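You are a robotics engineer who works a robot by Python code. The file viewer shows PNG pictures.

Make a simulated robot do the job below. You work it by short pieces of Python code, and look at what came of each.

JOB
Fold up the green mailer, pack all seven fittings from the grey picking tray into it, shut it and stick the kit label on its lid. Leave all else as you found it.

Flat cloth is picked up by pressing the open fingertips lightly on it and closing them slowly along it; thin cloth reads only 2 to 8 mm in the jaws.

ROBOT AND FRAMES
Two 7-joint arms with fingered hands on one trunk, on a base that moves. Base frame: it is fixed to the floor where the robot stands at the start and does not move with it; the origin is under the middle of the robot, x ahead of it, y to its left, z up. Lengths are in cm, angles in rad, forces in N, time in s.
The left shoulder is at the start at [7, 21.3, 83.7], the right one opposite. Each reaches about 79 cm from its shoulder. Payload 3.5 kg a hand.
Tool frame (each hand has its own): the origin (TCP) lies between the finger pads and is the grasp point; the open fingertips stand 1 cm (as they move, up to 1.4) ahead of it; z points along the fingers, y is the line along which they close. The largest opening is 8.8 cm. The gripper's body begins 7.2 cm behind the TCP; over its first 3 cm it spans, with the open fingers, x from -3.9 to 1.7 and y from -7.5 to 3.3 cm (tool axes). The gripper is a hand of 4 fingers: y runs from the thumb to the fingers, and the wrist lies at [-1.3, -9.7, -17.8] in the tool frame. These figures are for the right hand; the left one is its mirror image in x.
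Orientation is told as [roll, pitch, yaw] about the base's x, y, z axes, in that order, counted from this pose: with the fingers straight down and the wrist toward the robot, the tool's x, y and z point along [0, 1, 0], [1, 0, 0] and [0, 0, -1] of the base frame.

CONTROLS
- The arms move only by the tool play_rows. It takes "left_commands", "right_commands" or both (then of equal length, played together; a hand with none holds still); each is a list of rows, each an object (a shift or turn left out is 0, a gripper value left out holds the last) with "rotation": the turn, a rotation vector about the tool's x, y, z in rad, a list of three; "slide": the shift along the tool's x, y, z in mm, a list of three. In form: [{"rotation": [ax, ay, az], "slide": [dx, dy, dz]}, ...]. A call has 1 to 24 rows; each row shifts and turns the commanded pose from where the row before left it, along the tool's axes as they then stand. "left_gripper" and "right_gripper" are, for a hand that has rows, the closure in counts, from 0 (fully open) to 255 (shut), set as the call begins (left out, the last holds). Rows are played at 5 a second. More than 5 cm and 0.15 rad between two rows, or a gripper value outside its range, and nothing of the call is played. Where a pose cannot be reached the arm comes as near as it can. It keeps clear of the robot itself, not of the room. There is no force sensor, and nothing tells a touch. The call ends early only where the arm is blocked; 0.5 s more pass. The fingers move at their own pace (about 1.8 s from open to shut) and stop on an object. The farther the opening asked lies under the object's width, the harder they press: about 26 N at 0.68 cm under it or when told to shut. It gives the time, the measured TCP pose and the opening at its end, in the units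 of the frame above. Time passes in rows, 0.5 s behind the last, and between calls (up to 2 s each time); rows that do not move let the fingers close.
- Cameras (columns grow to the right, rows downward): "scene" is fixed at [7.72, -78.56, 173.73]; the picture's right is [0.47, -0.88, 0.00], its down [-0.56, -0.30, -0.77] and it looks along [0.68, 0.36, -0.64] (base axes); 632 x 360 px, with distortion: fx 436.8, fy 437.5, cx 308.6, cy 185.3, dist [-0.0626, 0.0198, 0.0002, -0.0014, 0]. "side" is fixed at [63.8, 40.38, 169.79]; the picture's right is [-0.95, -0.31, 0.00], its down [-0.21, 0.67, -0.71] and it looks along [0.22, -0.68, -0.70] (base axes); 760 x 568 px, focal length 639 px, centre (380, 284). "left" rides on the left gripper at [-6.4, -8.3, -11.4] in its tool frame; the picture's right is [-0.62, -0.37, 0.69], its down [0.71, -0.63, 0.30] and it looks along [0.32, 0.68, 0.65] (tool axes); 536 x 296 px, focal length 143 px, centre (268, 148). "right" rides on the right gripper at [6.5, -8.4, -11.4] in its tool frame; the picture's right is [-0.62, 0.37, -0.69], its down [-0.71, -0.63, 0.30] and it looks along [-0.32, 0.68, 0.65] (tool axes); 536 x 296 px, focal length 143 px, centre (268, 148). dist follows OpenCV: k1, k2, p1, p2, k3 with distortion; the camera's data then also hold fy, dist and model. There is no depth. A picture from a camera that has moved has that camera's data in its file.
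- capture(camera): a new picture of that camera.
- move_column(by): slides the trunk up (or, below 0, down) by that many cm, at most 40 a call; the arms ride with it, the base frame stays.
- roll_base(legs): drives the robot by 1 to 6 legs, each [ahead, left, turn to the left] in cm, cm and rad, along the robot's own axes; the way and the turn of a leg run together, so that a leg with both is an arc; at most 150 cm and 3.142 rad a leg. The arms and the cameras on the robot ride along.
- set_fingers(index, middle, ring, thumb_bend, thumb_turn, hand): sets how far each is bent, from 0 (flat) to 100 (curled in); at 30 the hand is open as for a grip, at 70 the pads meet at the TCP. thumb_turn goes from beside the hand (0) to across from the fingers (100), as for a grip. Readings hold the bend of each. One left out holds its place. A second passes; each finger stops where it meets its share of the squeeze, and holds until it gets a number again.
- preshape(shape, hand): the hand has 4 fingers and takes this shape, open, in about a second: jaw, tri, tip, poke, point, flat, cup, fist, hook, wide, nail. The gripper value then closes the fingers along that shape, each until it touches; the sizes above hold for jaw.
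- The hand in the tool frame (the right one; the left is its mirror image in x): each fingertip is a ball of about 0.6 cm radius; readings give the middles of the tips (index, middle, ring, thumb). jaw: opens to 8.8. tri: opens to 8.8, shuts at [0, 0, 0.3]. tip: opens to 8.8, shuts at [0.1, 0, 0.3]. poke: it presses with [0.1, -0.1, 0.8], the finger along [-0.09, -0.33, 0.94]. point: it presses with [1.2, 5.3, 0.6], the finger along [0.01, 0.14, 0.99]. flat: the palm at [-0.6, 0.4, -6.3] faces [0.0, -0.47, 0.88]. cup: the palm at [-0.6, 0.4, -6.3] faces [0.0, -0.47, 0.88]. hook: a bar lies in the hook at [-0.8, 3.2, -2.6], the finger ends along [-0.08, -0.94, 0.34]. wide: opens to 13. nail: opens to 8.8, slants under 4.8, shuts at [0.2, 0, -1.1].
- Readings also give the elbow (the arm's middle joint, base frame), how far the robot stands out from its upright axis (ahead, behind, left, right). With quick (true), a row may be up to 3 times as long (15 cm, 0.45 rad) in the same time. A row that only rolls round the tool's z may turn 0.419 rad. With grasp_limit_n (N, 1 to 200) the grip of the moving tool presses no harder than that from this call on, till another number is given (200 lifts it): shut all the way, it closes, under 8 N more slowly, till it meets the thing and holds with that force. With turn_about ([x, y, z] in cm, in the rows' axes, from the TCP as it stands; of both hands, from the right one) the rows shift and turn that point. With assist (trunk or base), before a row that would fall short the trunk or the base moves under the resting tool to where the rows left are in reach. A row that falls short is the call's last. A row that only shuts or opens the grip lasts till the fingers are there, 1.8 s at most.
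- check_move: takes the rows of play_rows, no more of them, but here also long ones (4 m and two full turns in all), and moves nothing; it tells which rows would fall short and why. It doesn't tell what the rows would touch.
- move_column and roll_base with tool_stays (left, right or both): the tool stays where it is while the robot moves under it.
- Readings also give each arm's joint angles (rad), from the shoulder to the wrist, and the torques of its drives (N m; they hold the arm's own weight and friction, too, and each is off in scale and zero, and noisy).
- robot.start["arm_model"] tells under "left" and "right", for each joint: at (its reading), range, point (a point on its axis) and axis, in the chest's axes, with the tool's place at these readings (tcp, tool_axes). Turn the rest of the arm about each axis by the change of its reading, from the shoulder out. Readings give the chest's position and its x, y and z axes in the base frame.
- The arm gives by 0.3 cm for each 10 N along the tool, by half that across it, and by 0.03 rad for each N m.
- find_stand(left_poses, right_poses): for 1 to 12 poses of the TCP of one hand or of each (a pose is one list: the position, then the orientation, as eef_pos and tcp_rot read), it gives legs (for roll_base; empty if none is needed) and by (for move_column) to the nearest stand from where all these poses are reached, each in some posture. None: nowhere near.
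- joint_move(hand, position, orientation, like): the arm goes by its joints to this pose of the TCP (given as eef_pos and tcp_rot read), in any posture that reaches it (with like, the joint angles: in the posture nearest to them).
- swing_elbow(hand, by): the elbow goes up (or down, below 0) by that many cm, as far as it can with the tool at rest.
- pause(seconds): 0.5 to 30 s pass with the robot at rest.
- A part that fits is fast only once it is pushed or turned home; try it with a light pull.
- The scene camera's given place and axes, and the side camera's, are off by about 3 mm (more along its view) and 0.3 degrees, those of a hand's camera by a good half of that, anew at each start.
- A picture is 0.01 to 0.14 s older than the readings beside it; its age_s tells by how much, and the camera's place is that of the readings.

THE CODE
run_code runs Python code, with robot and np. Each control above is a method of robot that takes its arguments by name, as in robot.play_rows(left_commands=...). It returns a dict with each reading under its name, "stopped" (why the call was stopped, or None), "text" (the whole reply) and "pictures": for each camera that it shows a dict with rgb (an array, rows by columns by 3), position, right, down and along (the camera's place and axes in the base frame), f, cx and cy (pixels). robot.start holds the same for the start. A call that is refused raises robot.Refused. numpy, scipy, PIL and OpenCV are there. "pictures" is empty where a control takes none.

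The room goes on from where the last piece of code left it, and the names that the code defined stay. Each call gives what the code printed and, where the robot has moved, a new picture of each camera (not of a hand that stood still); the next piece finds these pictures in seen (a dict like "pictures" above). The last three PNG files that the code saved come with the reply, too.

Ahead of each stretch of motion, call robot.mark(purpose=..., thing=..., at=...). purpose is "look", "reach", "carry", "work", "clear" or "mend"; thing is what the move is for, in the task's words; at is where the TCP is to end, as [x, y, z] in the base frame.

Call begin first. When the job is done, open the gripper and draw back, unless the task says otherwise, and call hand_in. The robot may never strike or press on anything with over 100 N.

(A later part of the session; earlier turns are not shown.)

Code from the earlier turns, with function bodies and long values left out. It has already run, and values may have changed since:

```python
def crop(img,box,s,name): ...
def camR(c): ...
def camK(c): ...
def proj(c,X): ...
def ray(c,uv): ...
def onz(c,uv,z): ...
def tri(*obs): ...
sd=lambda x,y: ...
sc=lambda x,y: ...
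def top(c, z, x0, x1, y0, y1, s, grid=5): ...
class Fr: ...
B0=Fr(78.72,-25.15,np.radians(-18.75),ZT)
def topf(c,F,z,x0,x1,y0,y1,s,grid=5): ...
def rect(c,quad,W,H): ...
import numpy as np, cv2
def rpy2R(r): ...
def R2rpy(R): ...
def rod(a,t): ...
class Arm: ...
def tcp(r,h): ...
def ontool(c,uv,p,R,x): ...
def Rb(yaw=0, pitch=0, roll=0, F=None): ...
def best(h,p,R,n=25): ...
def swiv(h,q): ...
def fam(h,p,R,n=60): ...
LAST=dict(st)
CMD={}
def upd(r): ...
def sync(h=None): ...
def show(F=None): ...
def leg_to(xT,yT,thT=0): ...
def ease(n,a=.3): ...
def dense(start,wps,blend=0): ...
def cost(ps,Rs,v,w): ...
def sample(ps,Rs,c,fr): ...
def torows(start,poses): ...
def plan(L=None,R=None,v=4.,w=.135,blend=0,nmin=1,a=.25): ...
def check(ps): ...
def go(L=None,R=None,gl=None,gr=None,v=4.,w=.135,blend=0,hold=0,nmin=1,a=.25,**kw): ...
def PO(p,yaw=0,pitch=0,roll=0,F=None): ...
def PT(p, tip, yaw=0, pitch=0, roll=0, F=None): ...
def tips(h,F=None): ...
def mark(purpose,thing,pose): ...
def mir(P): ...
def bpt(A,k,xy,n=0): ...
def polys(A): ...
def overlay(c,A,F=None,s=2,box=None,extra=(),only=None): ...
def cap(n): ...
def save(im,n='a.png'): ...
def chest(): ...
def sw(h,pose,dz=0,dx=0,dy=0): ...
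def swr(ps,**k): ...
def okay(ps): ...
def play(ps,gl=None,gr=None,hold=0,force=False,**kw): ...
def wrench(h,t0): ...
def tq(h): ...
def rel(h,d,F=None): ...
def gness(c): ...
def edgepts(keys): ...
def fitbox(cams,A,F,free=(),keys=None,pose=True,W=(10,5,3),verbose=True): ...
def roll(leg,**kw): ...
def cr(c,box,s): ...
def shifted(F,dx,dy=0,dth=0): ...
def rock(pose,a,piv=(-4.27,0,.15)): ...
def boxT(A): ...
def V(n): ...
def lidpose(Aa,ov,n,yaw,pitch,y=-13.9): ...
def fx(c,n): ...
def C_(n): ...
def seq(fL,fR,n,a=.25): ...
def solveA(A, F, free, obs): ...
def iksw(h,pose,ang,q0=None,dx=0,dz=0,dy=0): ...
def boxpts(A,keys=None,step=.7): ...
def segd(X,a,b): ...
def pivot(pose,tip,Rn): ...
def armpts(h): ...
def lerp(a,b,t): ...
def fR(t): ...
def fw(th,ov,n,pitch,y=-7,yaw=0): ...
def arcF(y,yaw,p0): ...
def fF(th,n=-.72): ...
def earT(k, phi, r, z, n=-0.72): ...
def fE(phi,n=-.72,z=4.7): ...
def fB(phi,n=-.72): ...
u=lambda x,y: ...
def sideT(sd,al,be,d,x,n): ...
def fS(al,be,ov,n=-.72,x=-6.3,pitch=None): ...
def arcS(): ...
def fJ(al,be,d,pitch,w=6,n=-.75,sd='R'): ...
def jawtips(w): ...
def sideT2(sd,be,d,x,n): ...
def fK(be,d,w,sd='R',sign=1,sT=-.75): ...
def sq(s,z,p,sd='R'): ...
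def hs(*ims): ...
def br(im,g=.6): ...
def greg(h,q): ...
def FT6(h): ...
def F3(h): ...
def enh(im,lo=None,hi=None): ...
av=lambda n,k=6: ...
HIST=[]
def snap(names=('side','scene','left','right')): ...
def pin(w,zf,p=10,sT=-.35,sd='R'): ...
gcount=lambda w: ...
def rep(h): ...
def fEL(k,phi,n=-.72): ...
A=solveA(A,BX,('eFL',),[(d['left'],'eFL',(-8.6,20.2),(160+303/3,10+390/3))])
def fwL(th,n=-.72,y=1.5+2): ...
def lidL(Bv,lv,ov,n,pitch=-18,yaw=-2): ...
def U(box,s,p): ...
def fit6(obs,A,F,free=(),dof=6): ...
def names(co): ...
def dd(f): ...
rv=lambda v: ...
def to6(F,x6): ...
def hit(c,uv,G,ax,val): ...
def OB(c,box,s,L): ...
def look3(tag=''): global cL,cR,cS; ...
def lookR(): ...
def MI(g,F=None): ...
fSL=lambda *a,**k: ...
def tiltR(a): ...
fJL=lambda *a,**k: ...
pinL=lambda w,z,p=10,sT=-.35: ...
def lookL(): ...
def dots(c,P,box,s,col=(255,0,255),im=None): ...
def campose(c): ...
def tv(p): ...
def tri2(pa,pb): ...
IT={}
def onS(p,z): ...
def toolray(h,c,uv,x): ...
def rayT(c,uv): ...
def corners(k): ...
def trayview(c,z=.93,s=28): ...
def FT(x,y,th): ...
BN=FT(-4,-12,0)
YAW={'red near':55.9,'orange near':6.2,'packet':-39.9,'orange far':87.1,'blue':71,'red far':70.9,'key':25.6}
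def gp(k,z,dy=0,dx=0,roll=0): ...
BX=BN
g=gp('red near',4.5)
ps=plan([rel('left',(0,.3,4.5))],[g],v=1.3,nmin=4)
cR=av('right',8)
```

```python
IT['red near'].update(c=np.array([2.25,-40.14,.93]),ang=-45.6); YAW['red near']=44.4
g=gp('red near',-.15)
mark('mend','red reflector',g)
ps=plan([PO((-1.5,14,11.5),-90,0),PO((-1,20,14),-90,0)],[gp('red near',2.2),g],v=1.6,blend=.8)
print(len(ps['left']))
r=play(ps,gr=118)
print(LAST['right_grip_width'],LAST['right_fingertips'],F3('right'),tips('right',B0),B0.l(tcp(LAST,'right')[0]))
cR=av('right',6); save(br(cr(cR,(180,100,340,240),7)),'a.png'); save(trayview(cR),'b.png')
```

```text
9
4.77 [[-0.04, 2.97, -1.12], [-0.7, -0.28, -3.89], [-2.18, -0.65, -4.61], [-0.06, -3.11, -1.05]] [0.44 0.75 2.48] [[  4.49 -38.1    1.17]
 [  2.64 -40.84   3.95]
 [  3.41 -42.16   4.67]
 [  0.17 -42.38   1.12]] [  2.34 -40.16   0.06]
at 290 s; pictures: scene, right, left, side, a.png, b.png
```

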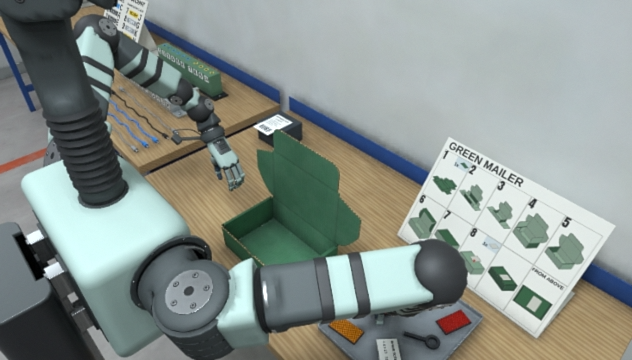

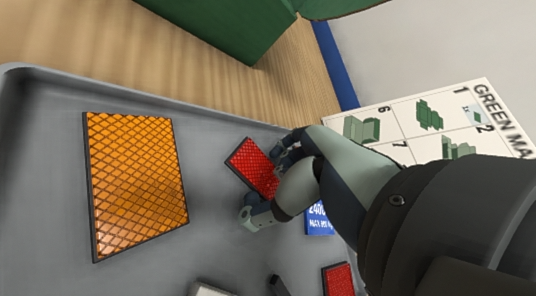

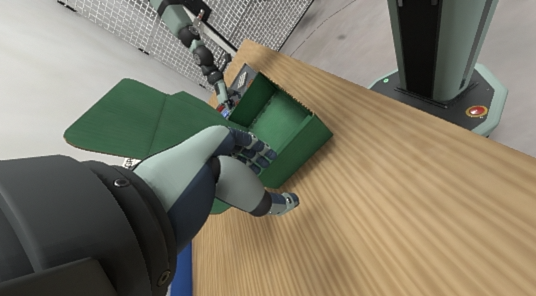

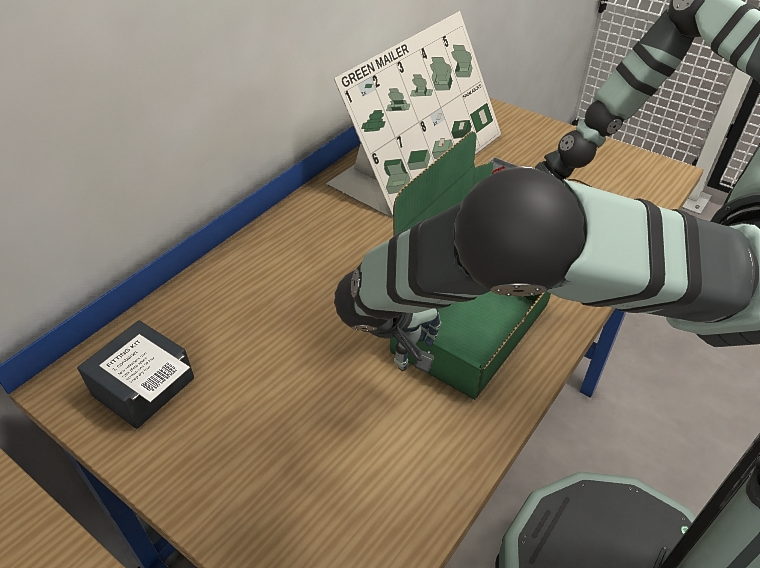

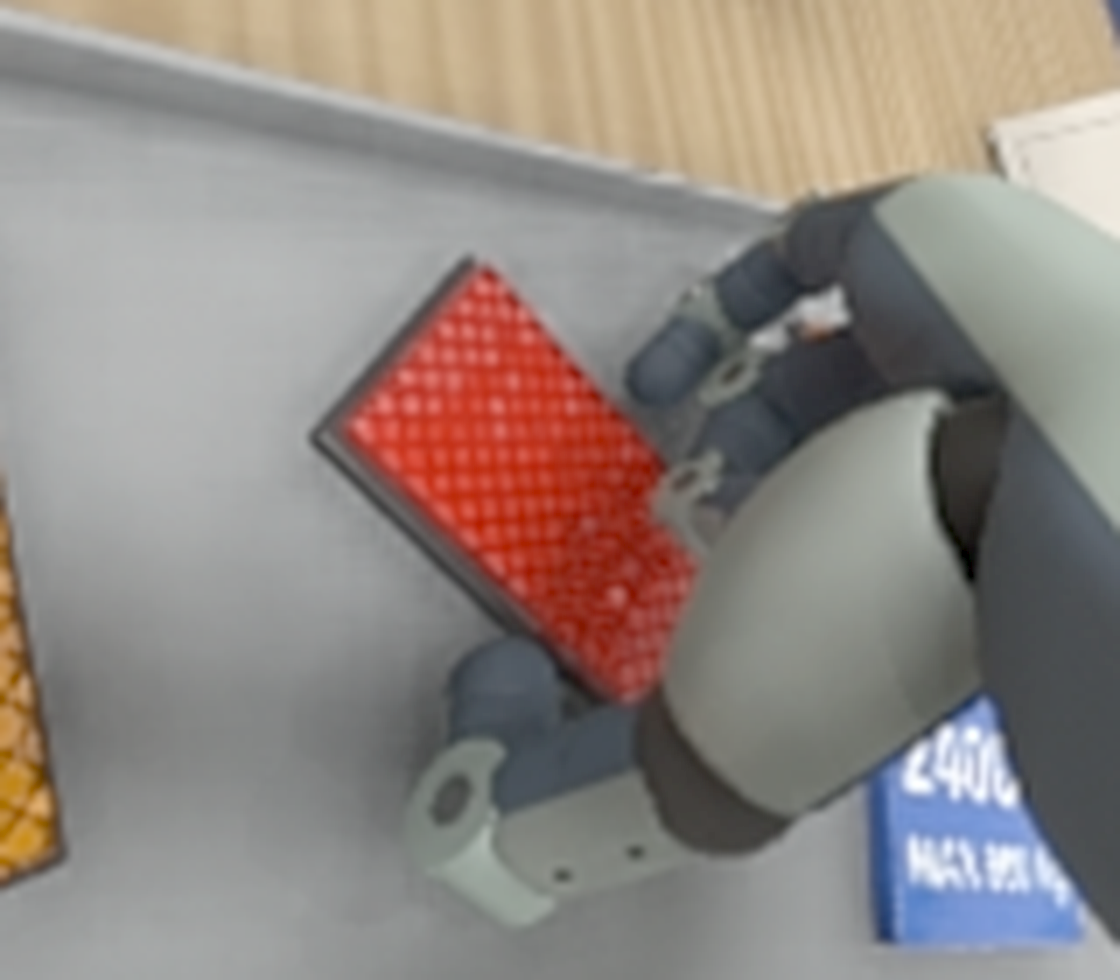

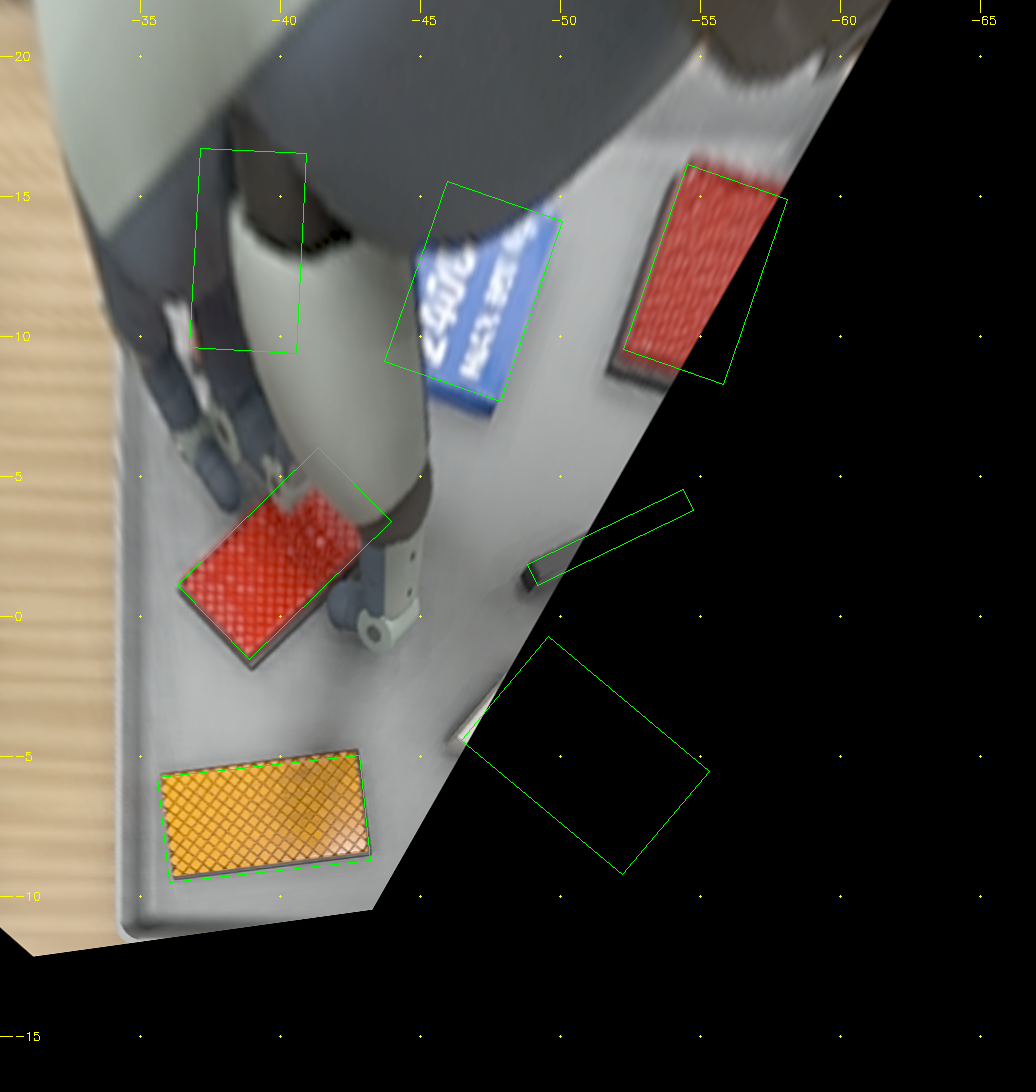

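```python
r=play({'right':[CMD['right']]},gr=255,hold=1,grasp_limit_n=5)
print(LAST['clock'],LAST['right_grip_width'],LAST['right_fingertips'],F3('right'))
mark('carry','red reflector',PO((.3,6.8,0),90,0))
z0=B0.l(CMD['right'][0])[2]
r=play({'right':[gp('red near',z0+d_) for d_ in(.5,1.3,2.1,2.9)]})
print(LAST['clock'],LAST['right_grip_width'],LAST['right_fingertips'],F3('right'))
cR=av('right',6); save(br(cr(cR,(180,100,340,240),7)),'a.png')
```

```text
291.4 3.67 [[0.13, 2.25, -1.04], [-0.7, -0.28, -3.89], [-2.18, -0.65, -4.61], [0.12, -2.58, -1.14]] [2.17 2.88 0.56]
292.7 3.49 [[0.13, 2.25, -1.04], [-0.71, -0.15, -4.78], [-2.12, -0.47, -5.28], [0.05, -2.38, -1.01]] [-0.85 -0.11  0.81]
at 293 s; pictures: scene, right, side, a.png
```

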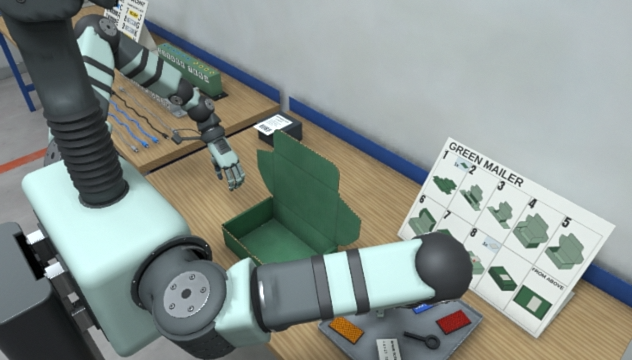

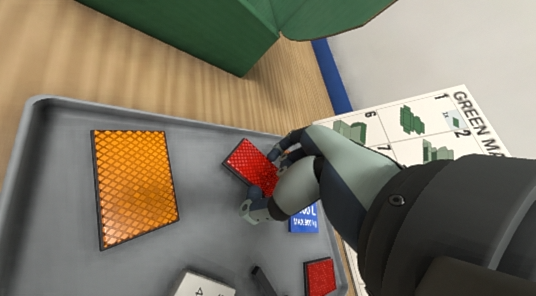

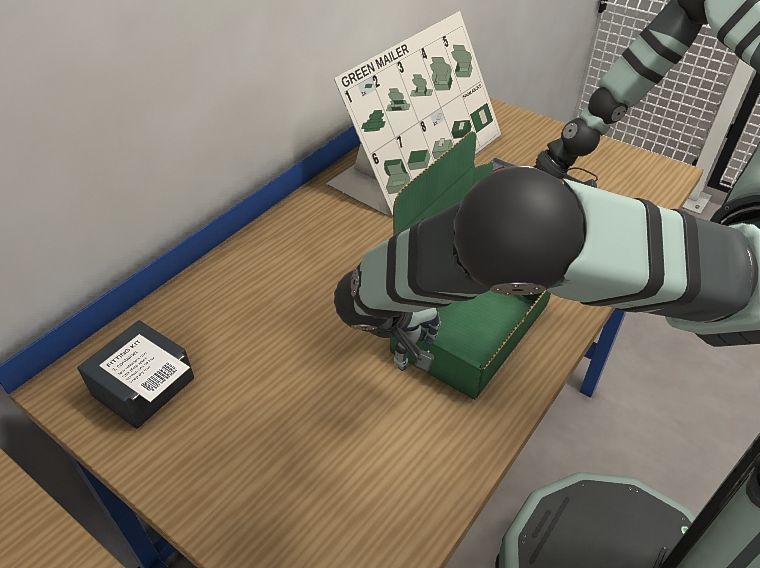

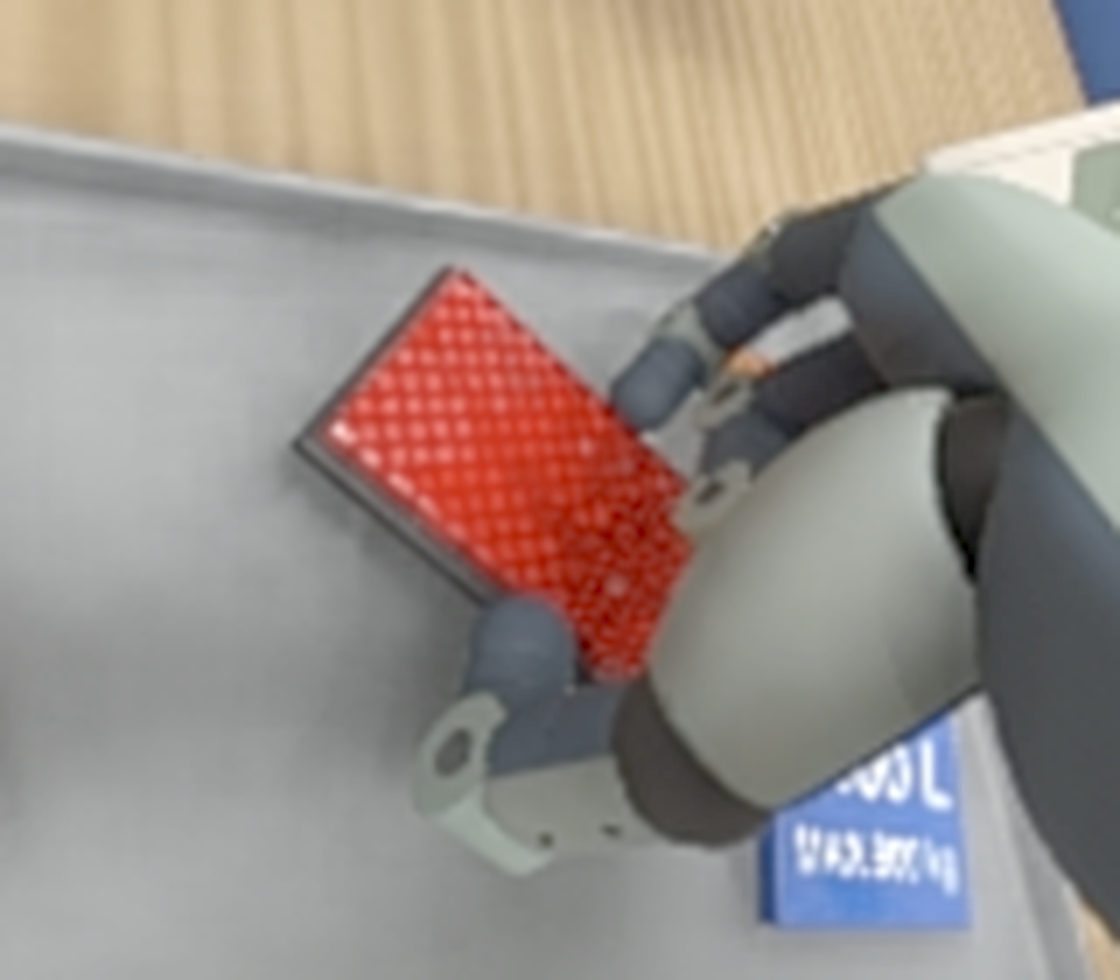

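```python
def yawof(g,F=B0): y_=F.R.T@g[1][:,1]; return np.degrees(np.arctan2(y_[1],y_[0]))
def route(a,b,za,zb,zc=10.4,n=None):
    # a,b: (x,y,yaw) in the table frame; arch over the right wall in front of the dust flap
    pts=[np.array([a[0],a[1],za])]
    bx=B0.l(BX.w([0,0,0])); yw=bx[1]-12.8
    lo,hi=(a,b) if a[1]<b[1] else(b,a)   # lo: tray end, hi: box end
    zl,zh=(za,zb) if a[1]<b[1] else(zb,za)
    xg=min(bx[0]+.6,max(lo[0],hi[0]))
    W=[(lo[0],lo[1],zl),(lo[0]+.15*(xg-lo[0]),lo[1]+.1*max(0,yw-7-lo[1]),max(zl+1.5,6)),(xg,min(yw-6.5,lo[1]*.25+.75*(yw-6.5)),zc),(hi[0]*.6+.4*xg,max(yw+4,hi[1]-3.5),zc),(hi[0],hi[1],6.0 if hi[1]>yw+9 else 8),(hi[0],hi[1],zh)]
    fr=[0,.12,.6,.95,1,1]
    P=[PO(w_,lo[2]+f_*(hi[2]-lo[2]),0,0,B0) for w_,f_ in zip(W,fr)]
    return P[1:] if a[1]<b[1] else P[::-1][1:]
def here(h='right'): p=B0.l(CMD[h][0]); return (p[0],p[1],yawof(CMD[h])),p[2]
def spot(x,y,yaw): p=B0.l(BX.w([x,y,0])); return (p[0],p[1],yaw+np.degrees(BX.th-B0.th))
a,za=here(); Rw=route(a,spot(.3,6.8,90),za,.05)
ps=plan(None,Rw,v=3.6,blend=3); print(len(ps['right']),okay(ps),swr(ps))
for q in ps['right']: print(BX.l(q[0]).round(1),round(yawof(q)),end='; ')
```

```text
17 (True, 'every row is in reach') {'right': (np.float64(35.9), np.float64(50.1))}
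[  6.  -27.9   3.5] 46; [  5.5 -27.4   5. ] 49; [  4.5 -26.2   6.7] 54; [  3.  -24.4   8.2] 61; [  1.4 -22.2   9.7] 69; [  0.6 -19.2  10.4] 73; [  0.6 -15.6  10.4] 76; [  0.5 -12.   10.4] 78; [ 0.5 -8.5 10.4] 80; [ 0.5 -4.9 10.4] 82; [ 0.5 -1.3 10.4] 85; [ 0.4  2.2 10.1] 87; [0.4 5.1 8.1] 89; [0.3 6.5 5.1] 90; [0.3 6.8 2.6] 90; [0.3 6.8 0.9] 90; [0.3 6.8 0.1] 90;
at 293 s; pictures: scene, side
```

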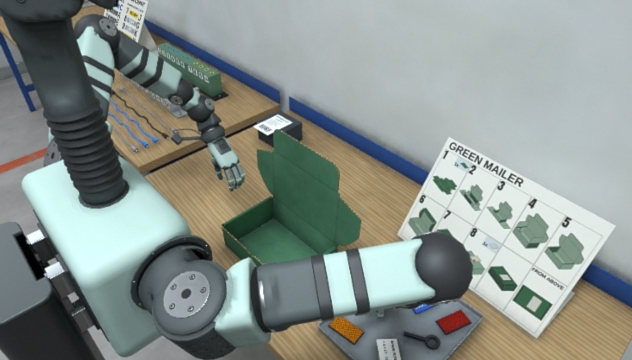

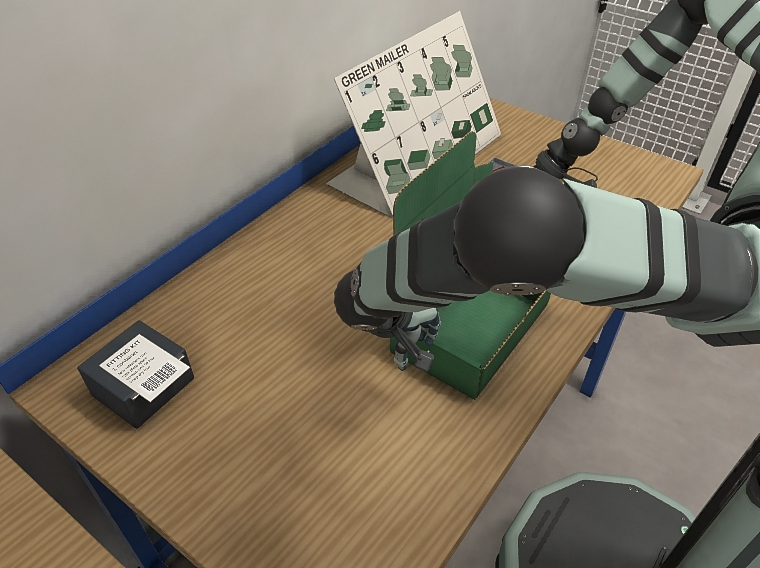

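```python
mark('carry','red reflector',Rw[-1])
r=play(ps)
print(LAST['clock'],LAST['right_grip_width'],F3('right'),BX.l(tcp(LAST,'right')[0]),tips('right',BX))
cR=av('right',6); save(br(cr(cR,(130,40,400,280),4.5)),'a.png')
```

```text
296.4 3.49 [ 0.13 -0.06  5.72] [0.25 6.75 0.23] [[0.11 8.99 1.28]
 [0.96 6.58 5.01]
 [2.37 6.26 5.51]
 [0.16 4.26 1.4 ]]
at 296 s; pictures: scene, right, side, a.png
```

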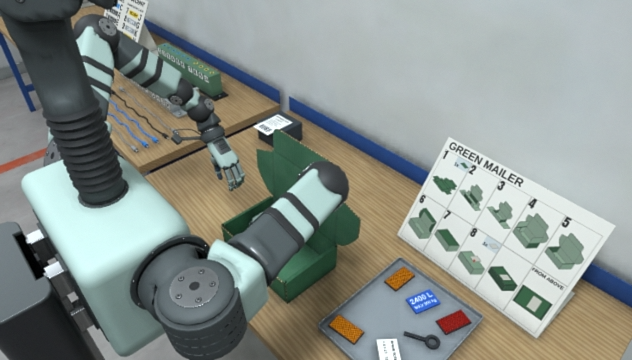

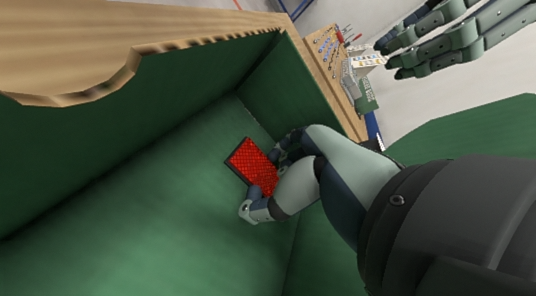

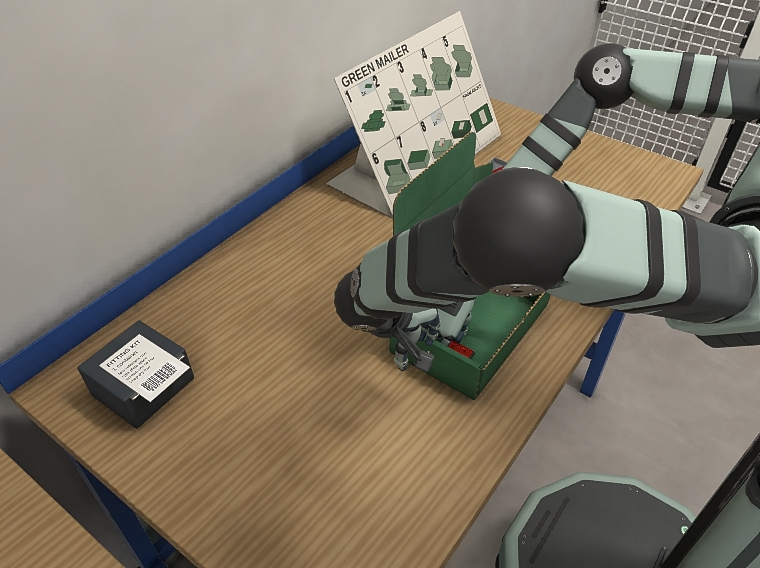

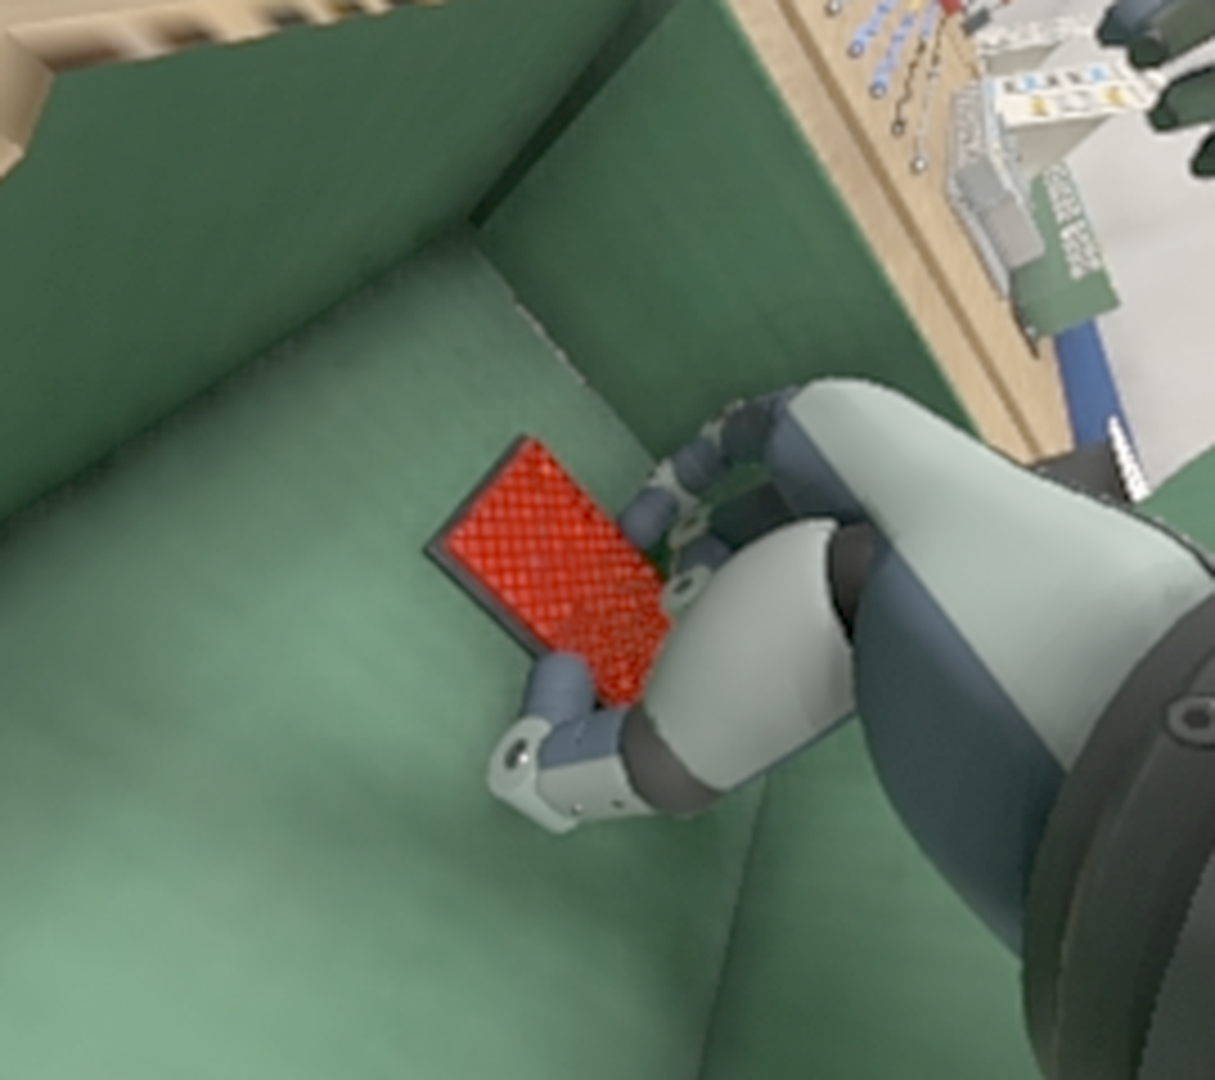

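```python
for nm,p,x in[('tip',(665,365),0),('DIP',(700,303),.5),('DIP0',(712,312),0),('PIP',(800,232),0),('thumb IP',(450,797),.75),('thumb tip',(505,690),0)]: print(nm,toolray('right',cR,U((180,100),7,p),x))
cS=av('side',8); cC=av('scene',8)
hq=[h for h in HIST if 'side' in h and 143<h['t']<189]
print([h['t'] for h in hq])
save(br(cr(cR,(255,115,320,175),16)),'a.png')
```

```text
tip [ 0.    3.25 -0.84]
DIP [ 0.5   3.88 -1.76]
DIP0 [-0.    4.4  -1.42]
PIP [ 0.    5.93 -2.84]
thumb IP [ 0.75 -4.91 -2.2 ]
thumb tip [ 0.   -3.05 -0.98]
[144.4, 147.0, 151.1, 153.5, 155.0, 162.2, 166.2, 168.0, 176.2, 179.2, 187.8, 188.6]
at 296 s; pictures: a.png
```

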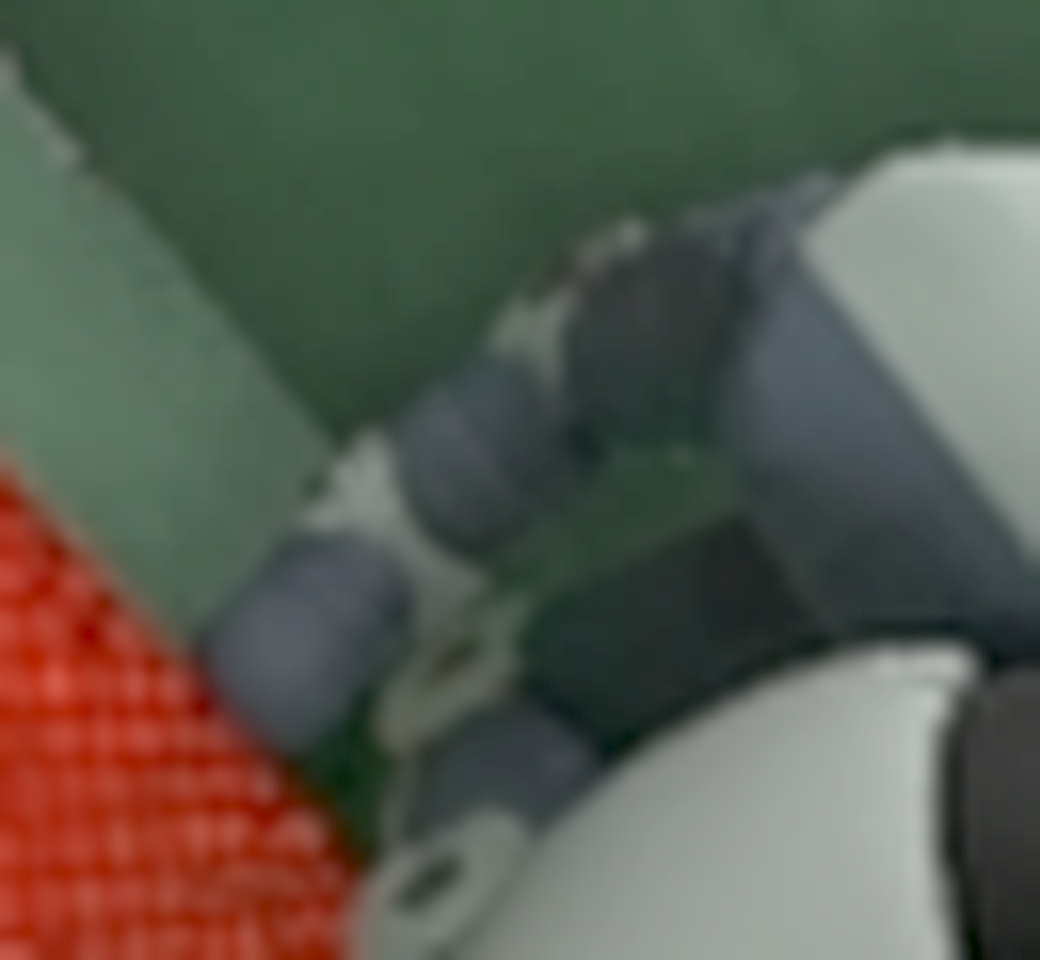

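```python
def goto_item(k,cnt,z=-.1,last=None,v=4.4,**kw):
    a,za=here(); g=gp(k,z,**kw); c_=B0.l(g[0])
    Rw=route(a,(c_[0],c_[1],YAW[k]),za,2.6)+[g]
    if last is not None: Rw=Rw[:-2]+last
    ps=plan(None,Rw,v=v,blend=2.5); ps['right']=[CMD['right']]+ps['right']
    return ps
ps=goto_item('blue',104); print(len(ps['right']),okay(ps),swr(ps))
for q in ps['right']: print(B0.l(q[0]).round(1),round(yawof(q)),end='; ')
```

```text
19 (True, 'every row is in reach') {'right': (np.float64(37.4), np.float64(55.8))}
[-3.7 -5.2  0.1] 90; [-3.7 -5.2  1. ] 90; [-3.7 -5.2  2.9] 90; [-3.7 -5.6  5.7] 90; [-3.6 -7.5  8.9] 89; [ -3.6 -11.3  10.4] 88; [ -3.5 -15.5  10.4] 87; [ -3.5 -19.7  10.4] 86; [ -3.5 -23.9  10.4] 85; [ -3.4 -28.1  10.4] 84; [ -3.4 -32.3  10.4] 83; [ -2.1 -36.1  10. ] 82; [  1.  -38.7   8.9] 79; [  4.2 -41.2   7.8] 77; [  7.4 -43.8   6.7] 75; [ 10.  -45.8   5. ] 73; [ 11.3 -46.7   2.7] 71; [ 11.7 -46.9   0.9] 71; [ 11.7 -46.9  -0.1] 71;
at 296 s; pictures: scene, side
```

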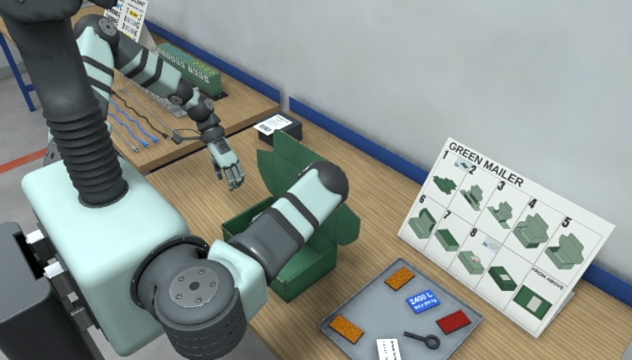

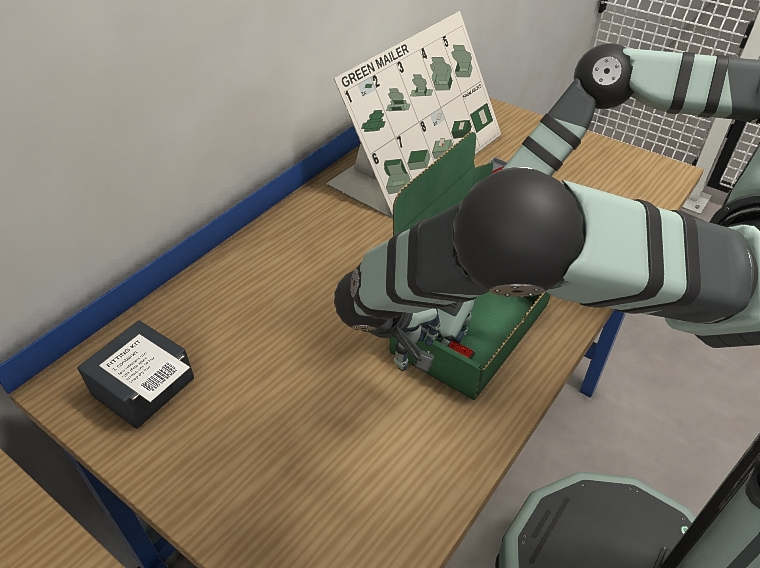

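```python
import inspect
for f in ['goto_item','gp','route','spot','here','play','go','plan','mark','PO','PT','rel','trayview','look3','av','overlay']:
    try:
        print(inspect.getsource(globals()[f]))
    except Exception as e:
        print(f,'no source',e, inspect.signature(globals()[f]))
show(BX)
print(IT,YAW,A)
```

```text
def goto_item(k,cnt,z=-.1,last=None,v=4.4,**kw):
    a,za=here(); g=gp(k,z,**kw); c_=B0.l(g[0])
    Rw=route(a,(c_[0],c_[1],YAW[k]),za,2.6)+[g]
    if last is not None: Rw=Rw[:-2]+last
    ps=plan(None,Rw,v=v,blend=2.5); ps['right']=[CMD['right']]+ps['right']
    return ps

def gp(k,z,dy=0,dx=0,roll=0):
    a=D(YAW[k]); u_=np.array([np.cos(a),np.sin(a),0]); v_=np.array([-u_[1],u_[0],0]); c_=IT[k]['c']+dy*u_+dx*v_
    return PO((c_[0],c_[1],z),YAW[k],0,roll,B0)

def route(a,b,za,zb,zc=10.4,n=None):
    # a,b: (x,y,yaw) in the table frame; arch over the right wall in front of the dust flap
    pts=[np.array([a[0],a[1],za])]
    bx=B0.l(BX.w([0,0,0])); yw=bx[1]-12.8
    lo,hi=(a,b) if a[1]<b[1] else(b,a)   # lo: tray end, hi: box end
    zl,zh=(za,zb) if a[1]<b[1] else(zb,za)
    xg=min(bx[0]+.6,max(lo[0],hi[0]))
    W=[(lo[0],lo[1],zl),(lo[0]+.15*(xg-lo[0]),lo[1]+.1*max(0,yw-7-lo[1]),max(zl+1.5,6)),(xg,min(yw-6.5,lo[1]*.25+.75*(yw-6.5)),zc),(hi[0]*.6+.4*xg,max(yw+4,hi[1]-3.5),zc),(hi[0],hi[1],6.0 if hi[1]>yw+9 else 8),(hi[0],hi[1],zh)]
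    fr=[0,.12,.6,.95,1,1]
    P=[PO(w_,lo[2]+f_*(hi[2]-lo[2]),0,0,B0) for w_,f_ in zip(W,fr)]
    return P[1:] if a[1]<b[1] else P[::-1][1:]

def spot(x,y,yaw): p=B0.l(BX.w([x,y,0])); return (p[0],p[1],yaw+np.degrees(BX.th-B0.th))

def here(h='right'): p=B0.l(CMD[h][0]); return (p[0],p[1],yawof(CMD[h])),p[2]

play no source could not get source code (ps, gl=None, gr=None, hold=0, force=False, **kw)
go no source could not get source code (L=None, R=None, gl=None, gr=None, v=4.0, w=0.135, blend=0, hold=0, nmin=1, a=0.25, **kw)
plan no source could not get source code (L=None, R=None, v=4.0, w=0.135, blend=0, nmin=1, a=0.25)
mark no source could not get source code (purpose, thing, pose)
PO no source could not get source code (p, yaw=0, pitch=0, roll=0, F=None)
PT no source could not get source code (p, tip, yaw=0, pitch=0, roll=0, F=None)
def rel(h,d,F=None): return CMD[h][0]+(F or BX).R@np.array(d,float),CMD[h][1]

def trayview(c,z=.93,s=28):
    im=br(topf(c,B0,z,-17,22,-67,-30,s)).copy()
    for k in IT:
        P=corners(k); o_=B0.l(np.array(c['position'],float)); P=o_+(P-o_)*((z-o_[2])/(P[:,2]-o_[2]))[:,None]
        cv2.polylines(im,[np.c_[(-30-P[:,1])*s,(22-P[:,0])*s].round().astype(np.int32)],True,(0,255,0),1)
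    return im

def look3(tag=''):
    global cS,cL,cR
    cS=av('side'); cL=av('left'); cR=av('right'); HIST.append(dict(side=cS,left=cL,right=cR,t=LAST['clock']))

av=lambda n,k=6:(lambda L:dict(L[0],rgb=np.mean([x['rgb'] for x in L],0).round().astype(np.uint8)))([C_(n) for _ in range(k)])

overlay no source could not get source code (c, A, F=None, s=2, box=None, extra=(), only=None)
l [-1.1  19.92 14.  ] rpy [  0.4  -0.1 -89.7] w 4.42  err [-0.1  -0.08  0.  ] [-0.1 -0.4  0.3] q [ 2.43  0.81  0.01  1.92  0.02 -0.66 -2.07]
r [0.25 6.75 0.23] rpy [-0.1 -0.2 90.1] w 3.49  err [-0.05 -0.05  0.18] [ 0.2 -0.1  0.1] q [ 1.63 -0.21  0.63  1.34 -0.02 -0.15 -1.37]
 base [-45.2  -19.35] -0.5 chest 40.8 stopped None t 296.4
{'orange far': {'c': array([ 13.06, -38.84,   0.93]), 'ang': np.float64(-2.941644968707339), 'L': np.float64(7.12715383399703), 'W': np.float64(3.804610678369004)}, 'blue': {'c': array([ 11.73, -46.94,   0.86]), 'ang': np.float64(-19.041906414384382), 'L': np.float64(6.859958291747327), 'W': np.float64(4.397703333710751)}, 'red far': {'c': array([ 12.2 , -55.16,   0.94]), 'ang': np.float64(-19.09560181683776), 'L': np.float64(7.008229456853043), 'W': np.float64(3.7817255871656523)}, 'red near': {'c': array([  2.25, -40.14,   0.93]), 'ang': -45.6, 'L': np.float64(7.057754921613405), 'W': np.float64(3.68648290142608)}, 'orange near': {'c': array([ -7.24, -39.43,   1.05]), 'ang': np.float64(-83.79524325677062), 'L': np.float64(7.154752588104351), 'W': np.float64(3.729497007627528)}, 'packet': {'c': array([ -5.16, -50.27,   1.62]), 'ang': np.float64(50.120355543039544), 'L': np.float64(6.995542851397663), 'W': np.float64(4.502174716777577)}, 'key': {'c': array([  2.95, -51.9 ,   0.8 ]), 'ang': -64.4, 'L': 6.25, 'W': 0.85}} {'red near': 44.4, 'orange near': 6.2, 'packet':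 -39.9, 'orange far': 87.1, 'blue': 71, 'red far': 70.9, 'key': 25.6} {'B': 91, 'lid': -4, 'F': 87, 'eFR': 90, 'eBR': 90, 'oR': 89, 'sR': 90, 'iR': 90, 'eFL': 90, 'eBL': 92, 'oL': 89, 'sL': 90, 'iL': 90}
at 296 s; pictures: none, as the robot has not moved
```

```python
ps=goto_item('blue',104)
for p in ps['right']: print(np.round(B0.l(p[0]),2), round(yawof(p),1))
mark('reach','blue fitting',ps['right'][-1])
play(ps,gr=104)
show(B0)
look3()
save(trayview(cS),'a.png'); save(cv2.resize(cR['rgb'],None,fx=2.5,fy=2.5,interpolation=cv2.INTER_CUBIC),'b.png')
```

```text
[-3.7  -5.2   0.05] 90.0
[-3.7  -5.2   1.02] 90.0
[-3.7  -5.2   2.92] 90.0
[-3.69 -5.55  5.72] 90.0
[-3.62 -7.54  8.88] 89.4
[ -3.56 -11.32  10.4 ] 88.4
[ -3.53 -15.52  10.4 ] 87.3
[ -3.51 -19.71  10.4 ] 86.3
[ -3.48 -23.91  10.4 ] 85.2
[ -3.45 -28.1   10.4 ] 84.2
[ -3.42 -32.3   10.4 ] 83.1
[ -2.12 -36.14   9.96] 81.5
[  1.01 -38.71   8.89] 79.3
[  4.18 -41.24   7.81] 77.0
[  7.36 -43.76   6.72] 74.8
[ 10.   -45.77   5.02] 72.7
[ 11.31 -46.66   2.71] 71.2
[ 11.69 -46.92   0.87] 71.0
[ 11.73 -46.94  -0.1 ] 71.0
l [-5.16  7.85 14.02] rpy [  0.3  -0.1 -89.7] w 4.42  err [-0.16 -0.15  0.02] [-0.1 -0.3  0.3] q [ 2.43  0.81  0.    1.92  0.02 -0.67 -2.07]
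r [ 11.95 -47.18   0.2 ] rpy [-0.2 -0.1 71. ] w 5.07  err [ 0.22 -0.24  0.3 ] [-0.  -0.2  0. ] q [ 1.5   0.53  0.47  0.85 -0.28 -0.78 -1.59]
 base [-45.2  -19.35] -0.5 chest 40.8 stopped None t 301.7
at 302 s; pictures: scene, right, side, a.png, b.png
```

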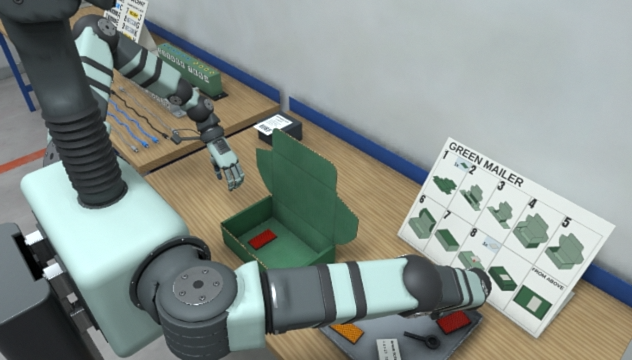

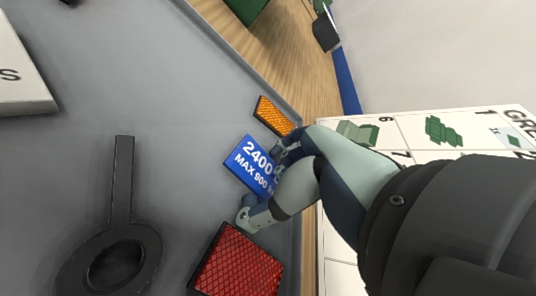

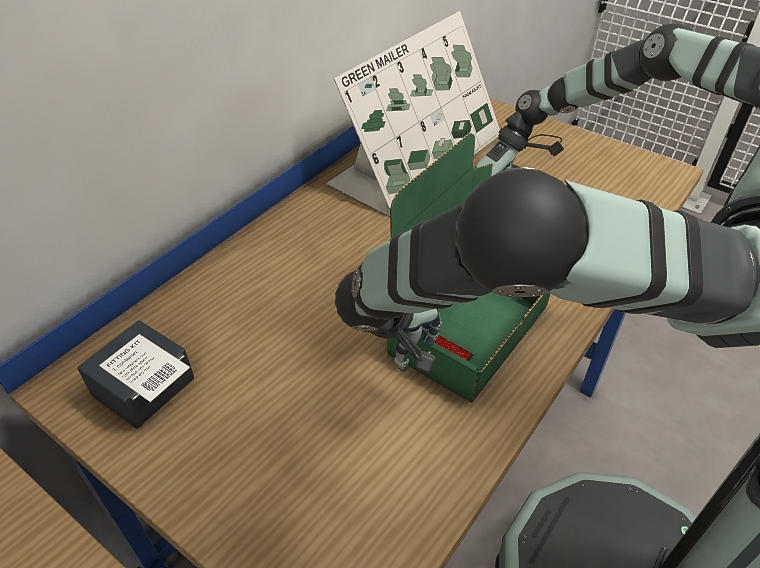

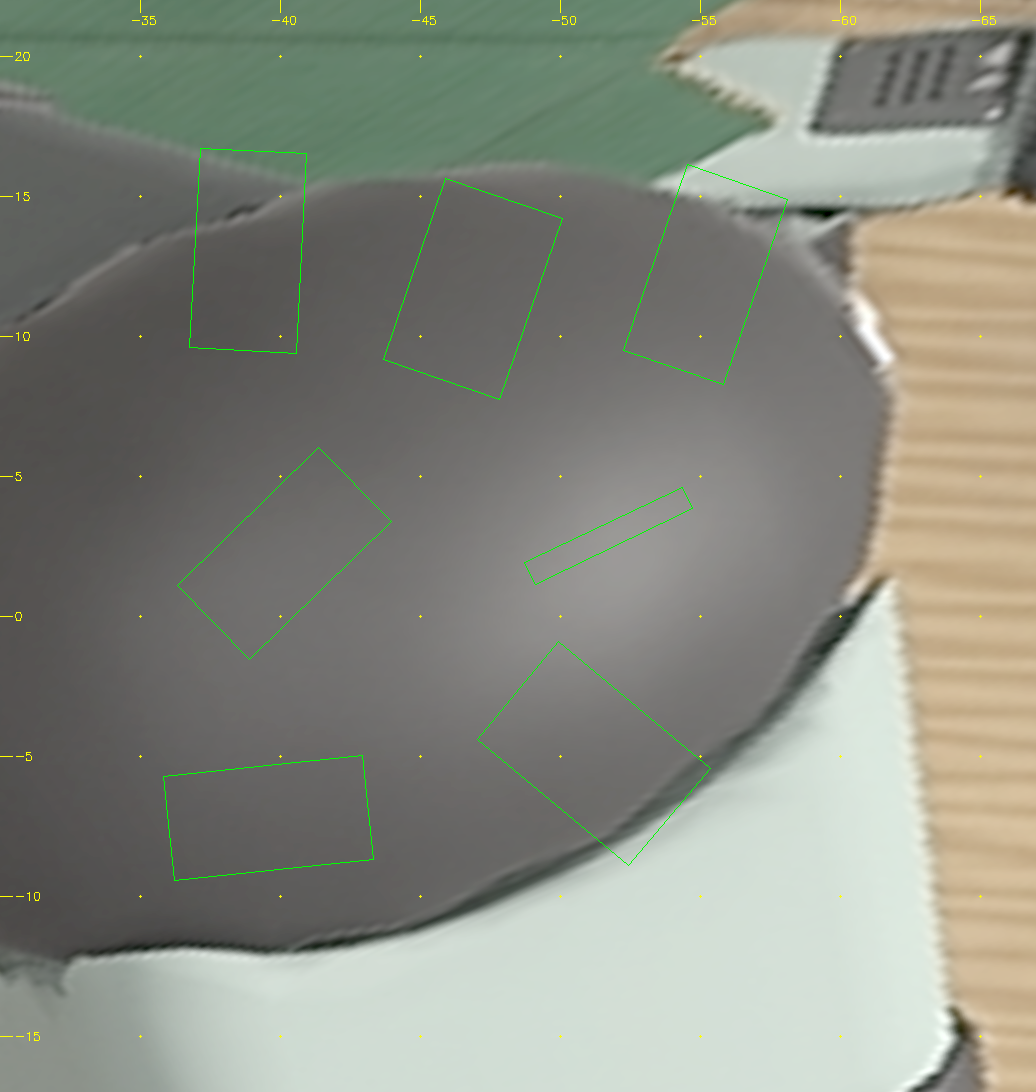

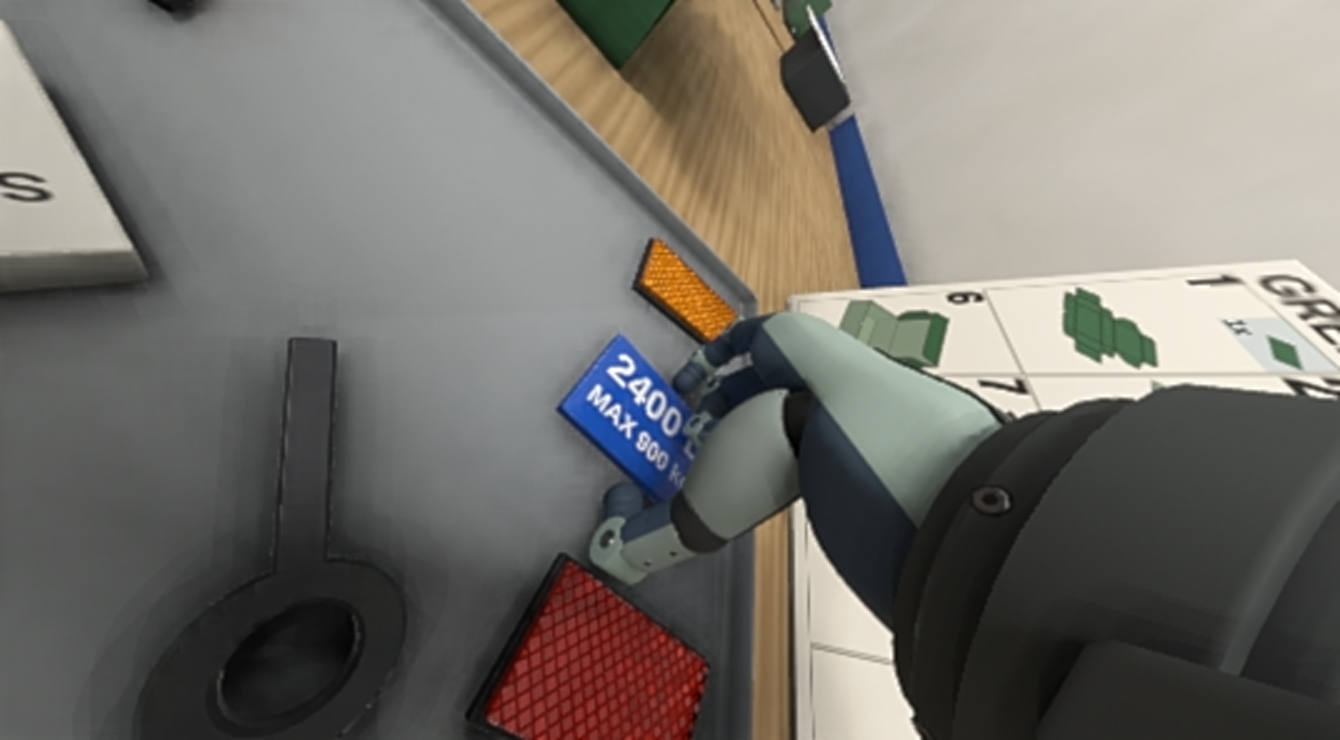

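```python
print(np.round(tips('right',B0),2))
print({k:v for k,v in LAST.items() if 'right' in k})
print(np.round(corners('blue'),2))
save(cv2.resize(cR['rgb'][110:270,190:350],None,fx=7,fy=7,interpolation=cv2.INTER_CUBIC),'b.png')
save(trayview(cR,.86),'a.png')
```

```text
[[ 12.99 -44.12   1.05]
 [ 12.55 -47.76   4.14]
 [ 13.67 -48.4    4.86]
 [ 10.86 -50.12   1.27]]
{'right_eef_pos': [74.87, -73.67, 86.1], 'right_tcp_rot': [-0.003, -0.001, 0.912], 'right_grip_width': 5.07, 'right_shape': 'nail', 'right_bend': [52.0, 93.0, 95.0, 38.0, 100.0], 'right_fingertips': [[0.01, 3.24, -0.85], [-0.77, -0.35, -3.94], [-2.04, -0.59, -4.65], [0.07, -3.13, -1.07]], 'right_joint angles': [1.503, 0.534, 0.471, 0.848, -0.279, -0.782, -1.592], 'right_joint torques': [11.66, 0.25, 1.5, -2.46, -0.16, 0.11, 0.06], 'right_elbow': [49.02, -72.96, 122.24], 'right hand out of reach, approached as far as the arm can': "row 5 (row 5: the arm would meet the robot's body; short by 1.0 cm and 0.0 rad)", "right joints allow a turn about the tool's z of": [2.618, -0.349]}
[[ 15.69 -45.98   0.86]
 [ 14.26 -50.14   0.86]
 [  7.77 -47.9    0.86]
 [  9.21 -43.75   0.86]]
at 302 s; pictures: b.png, a.png
```

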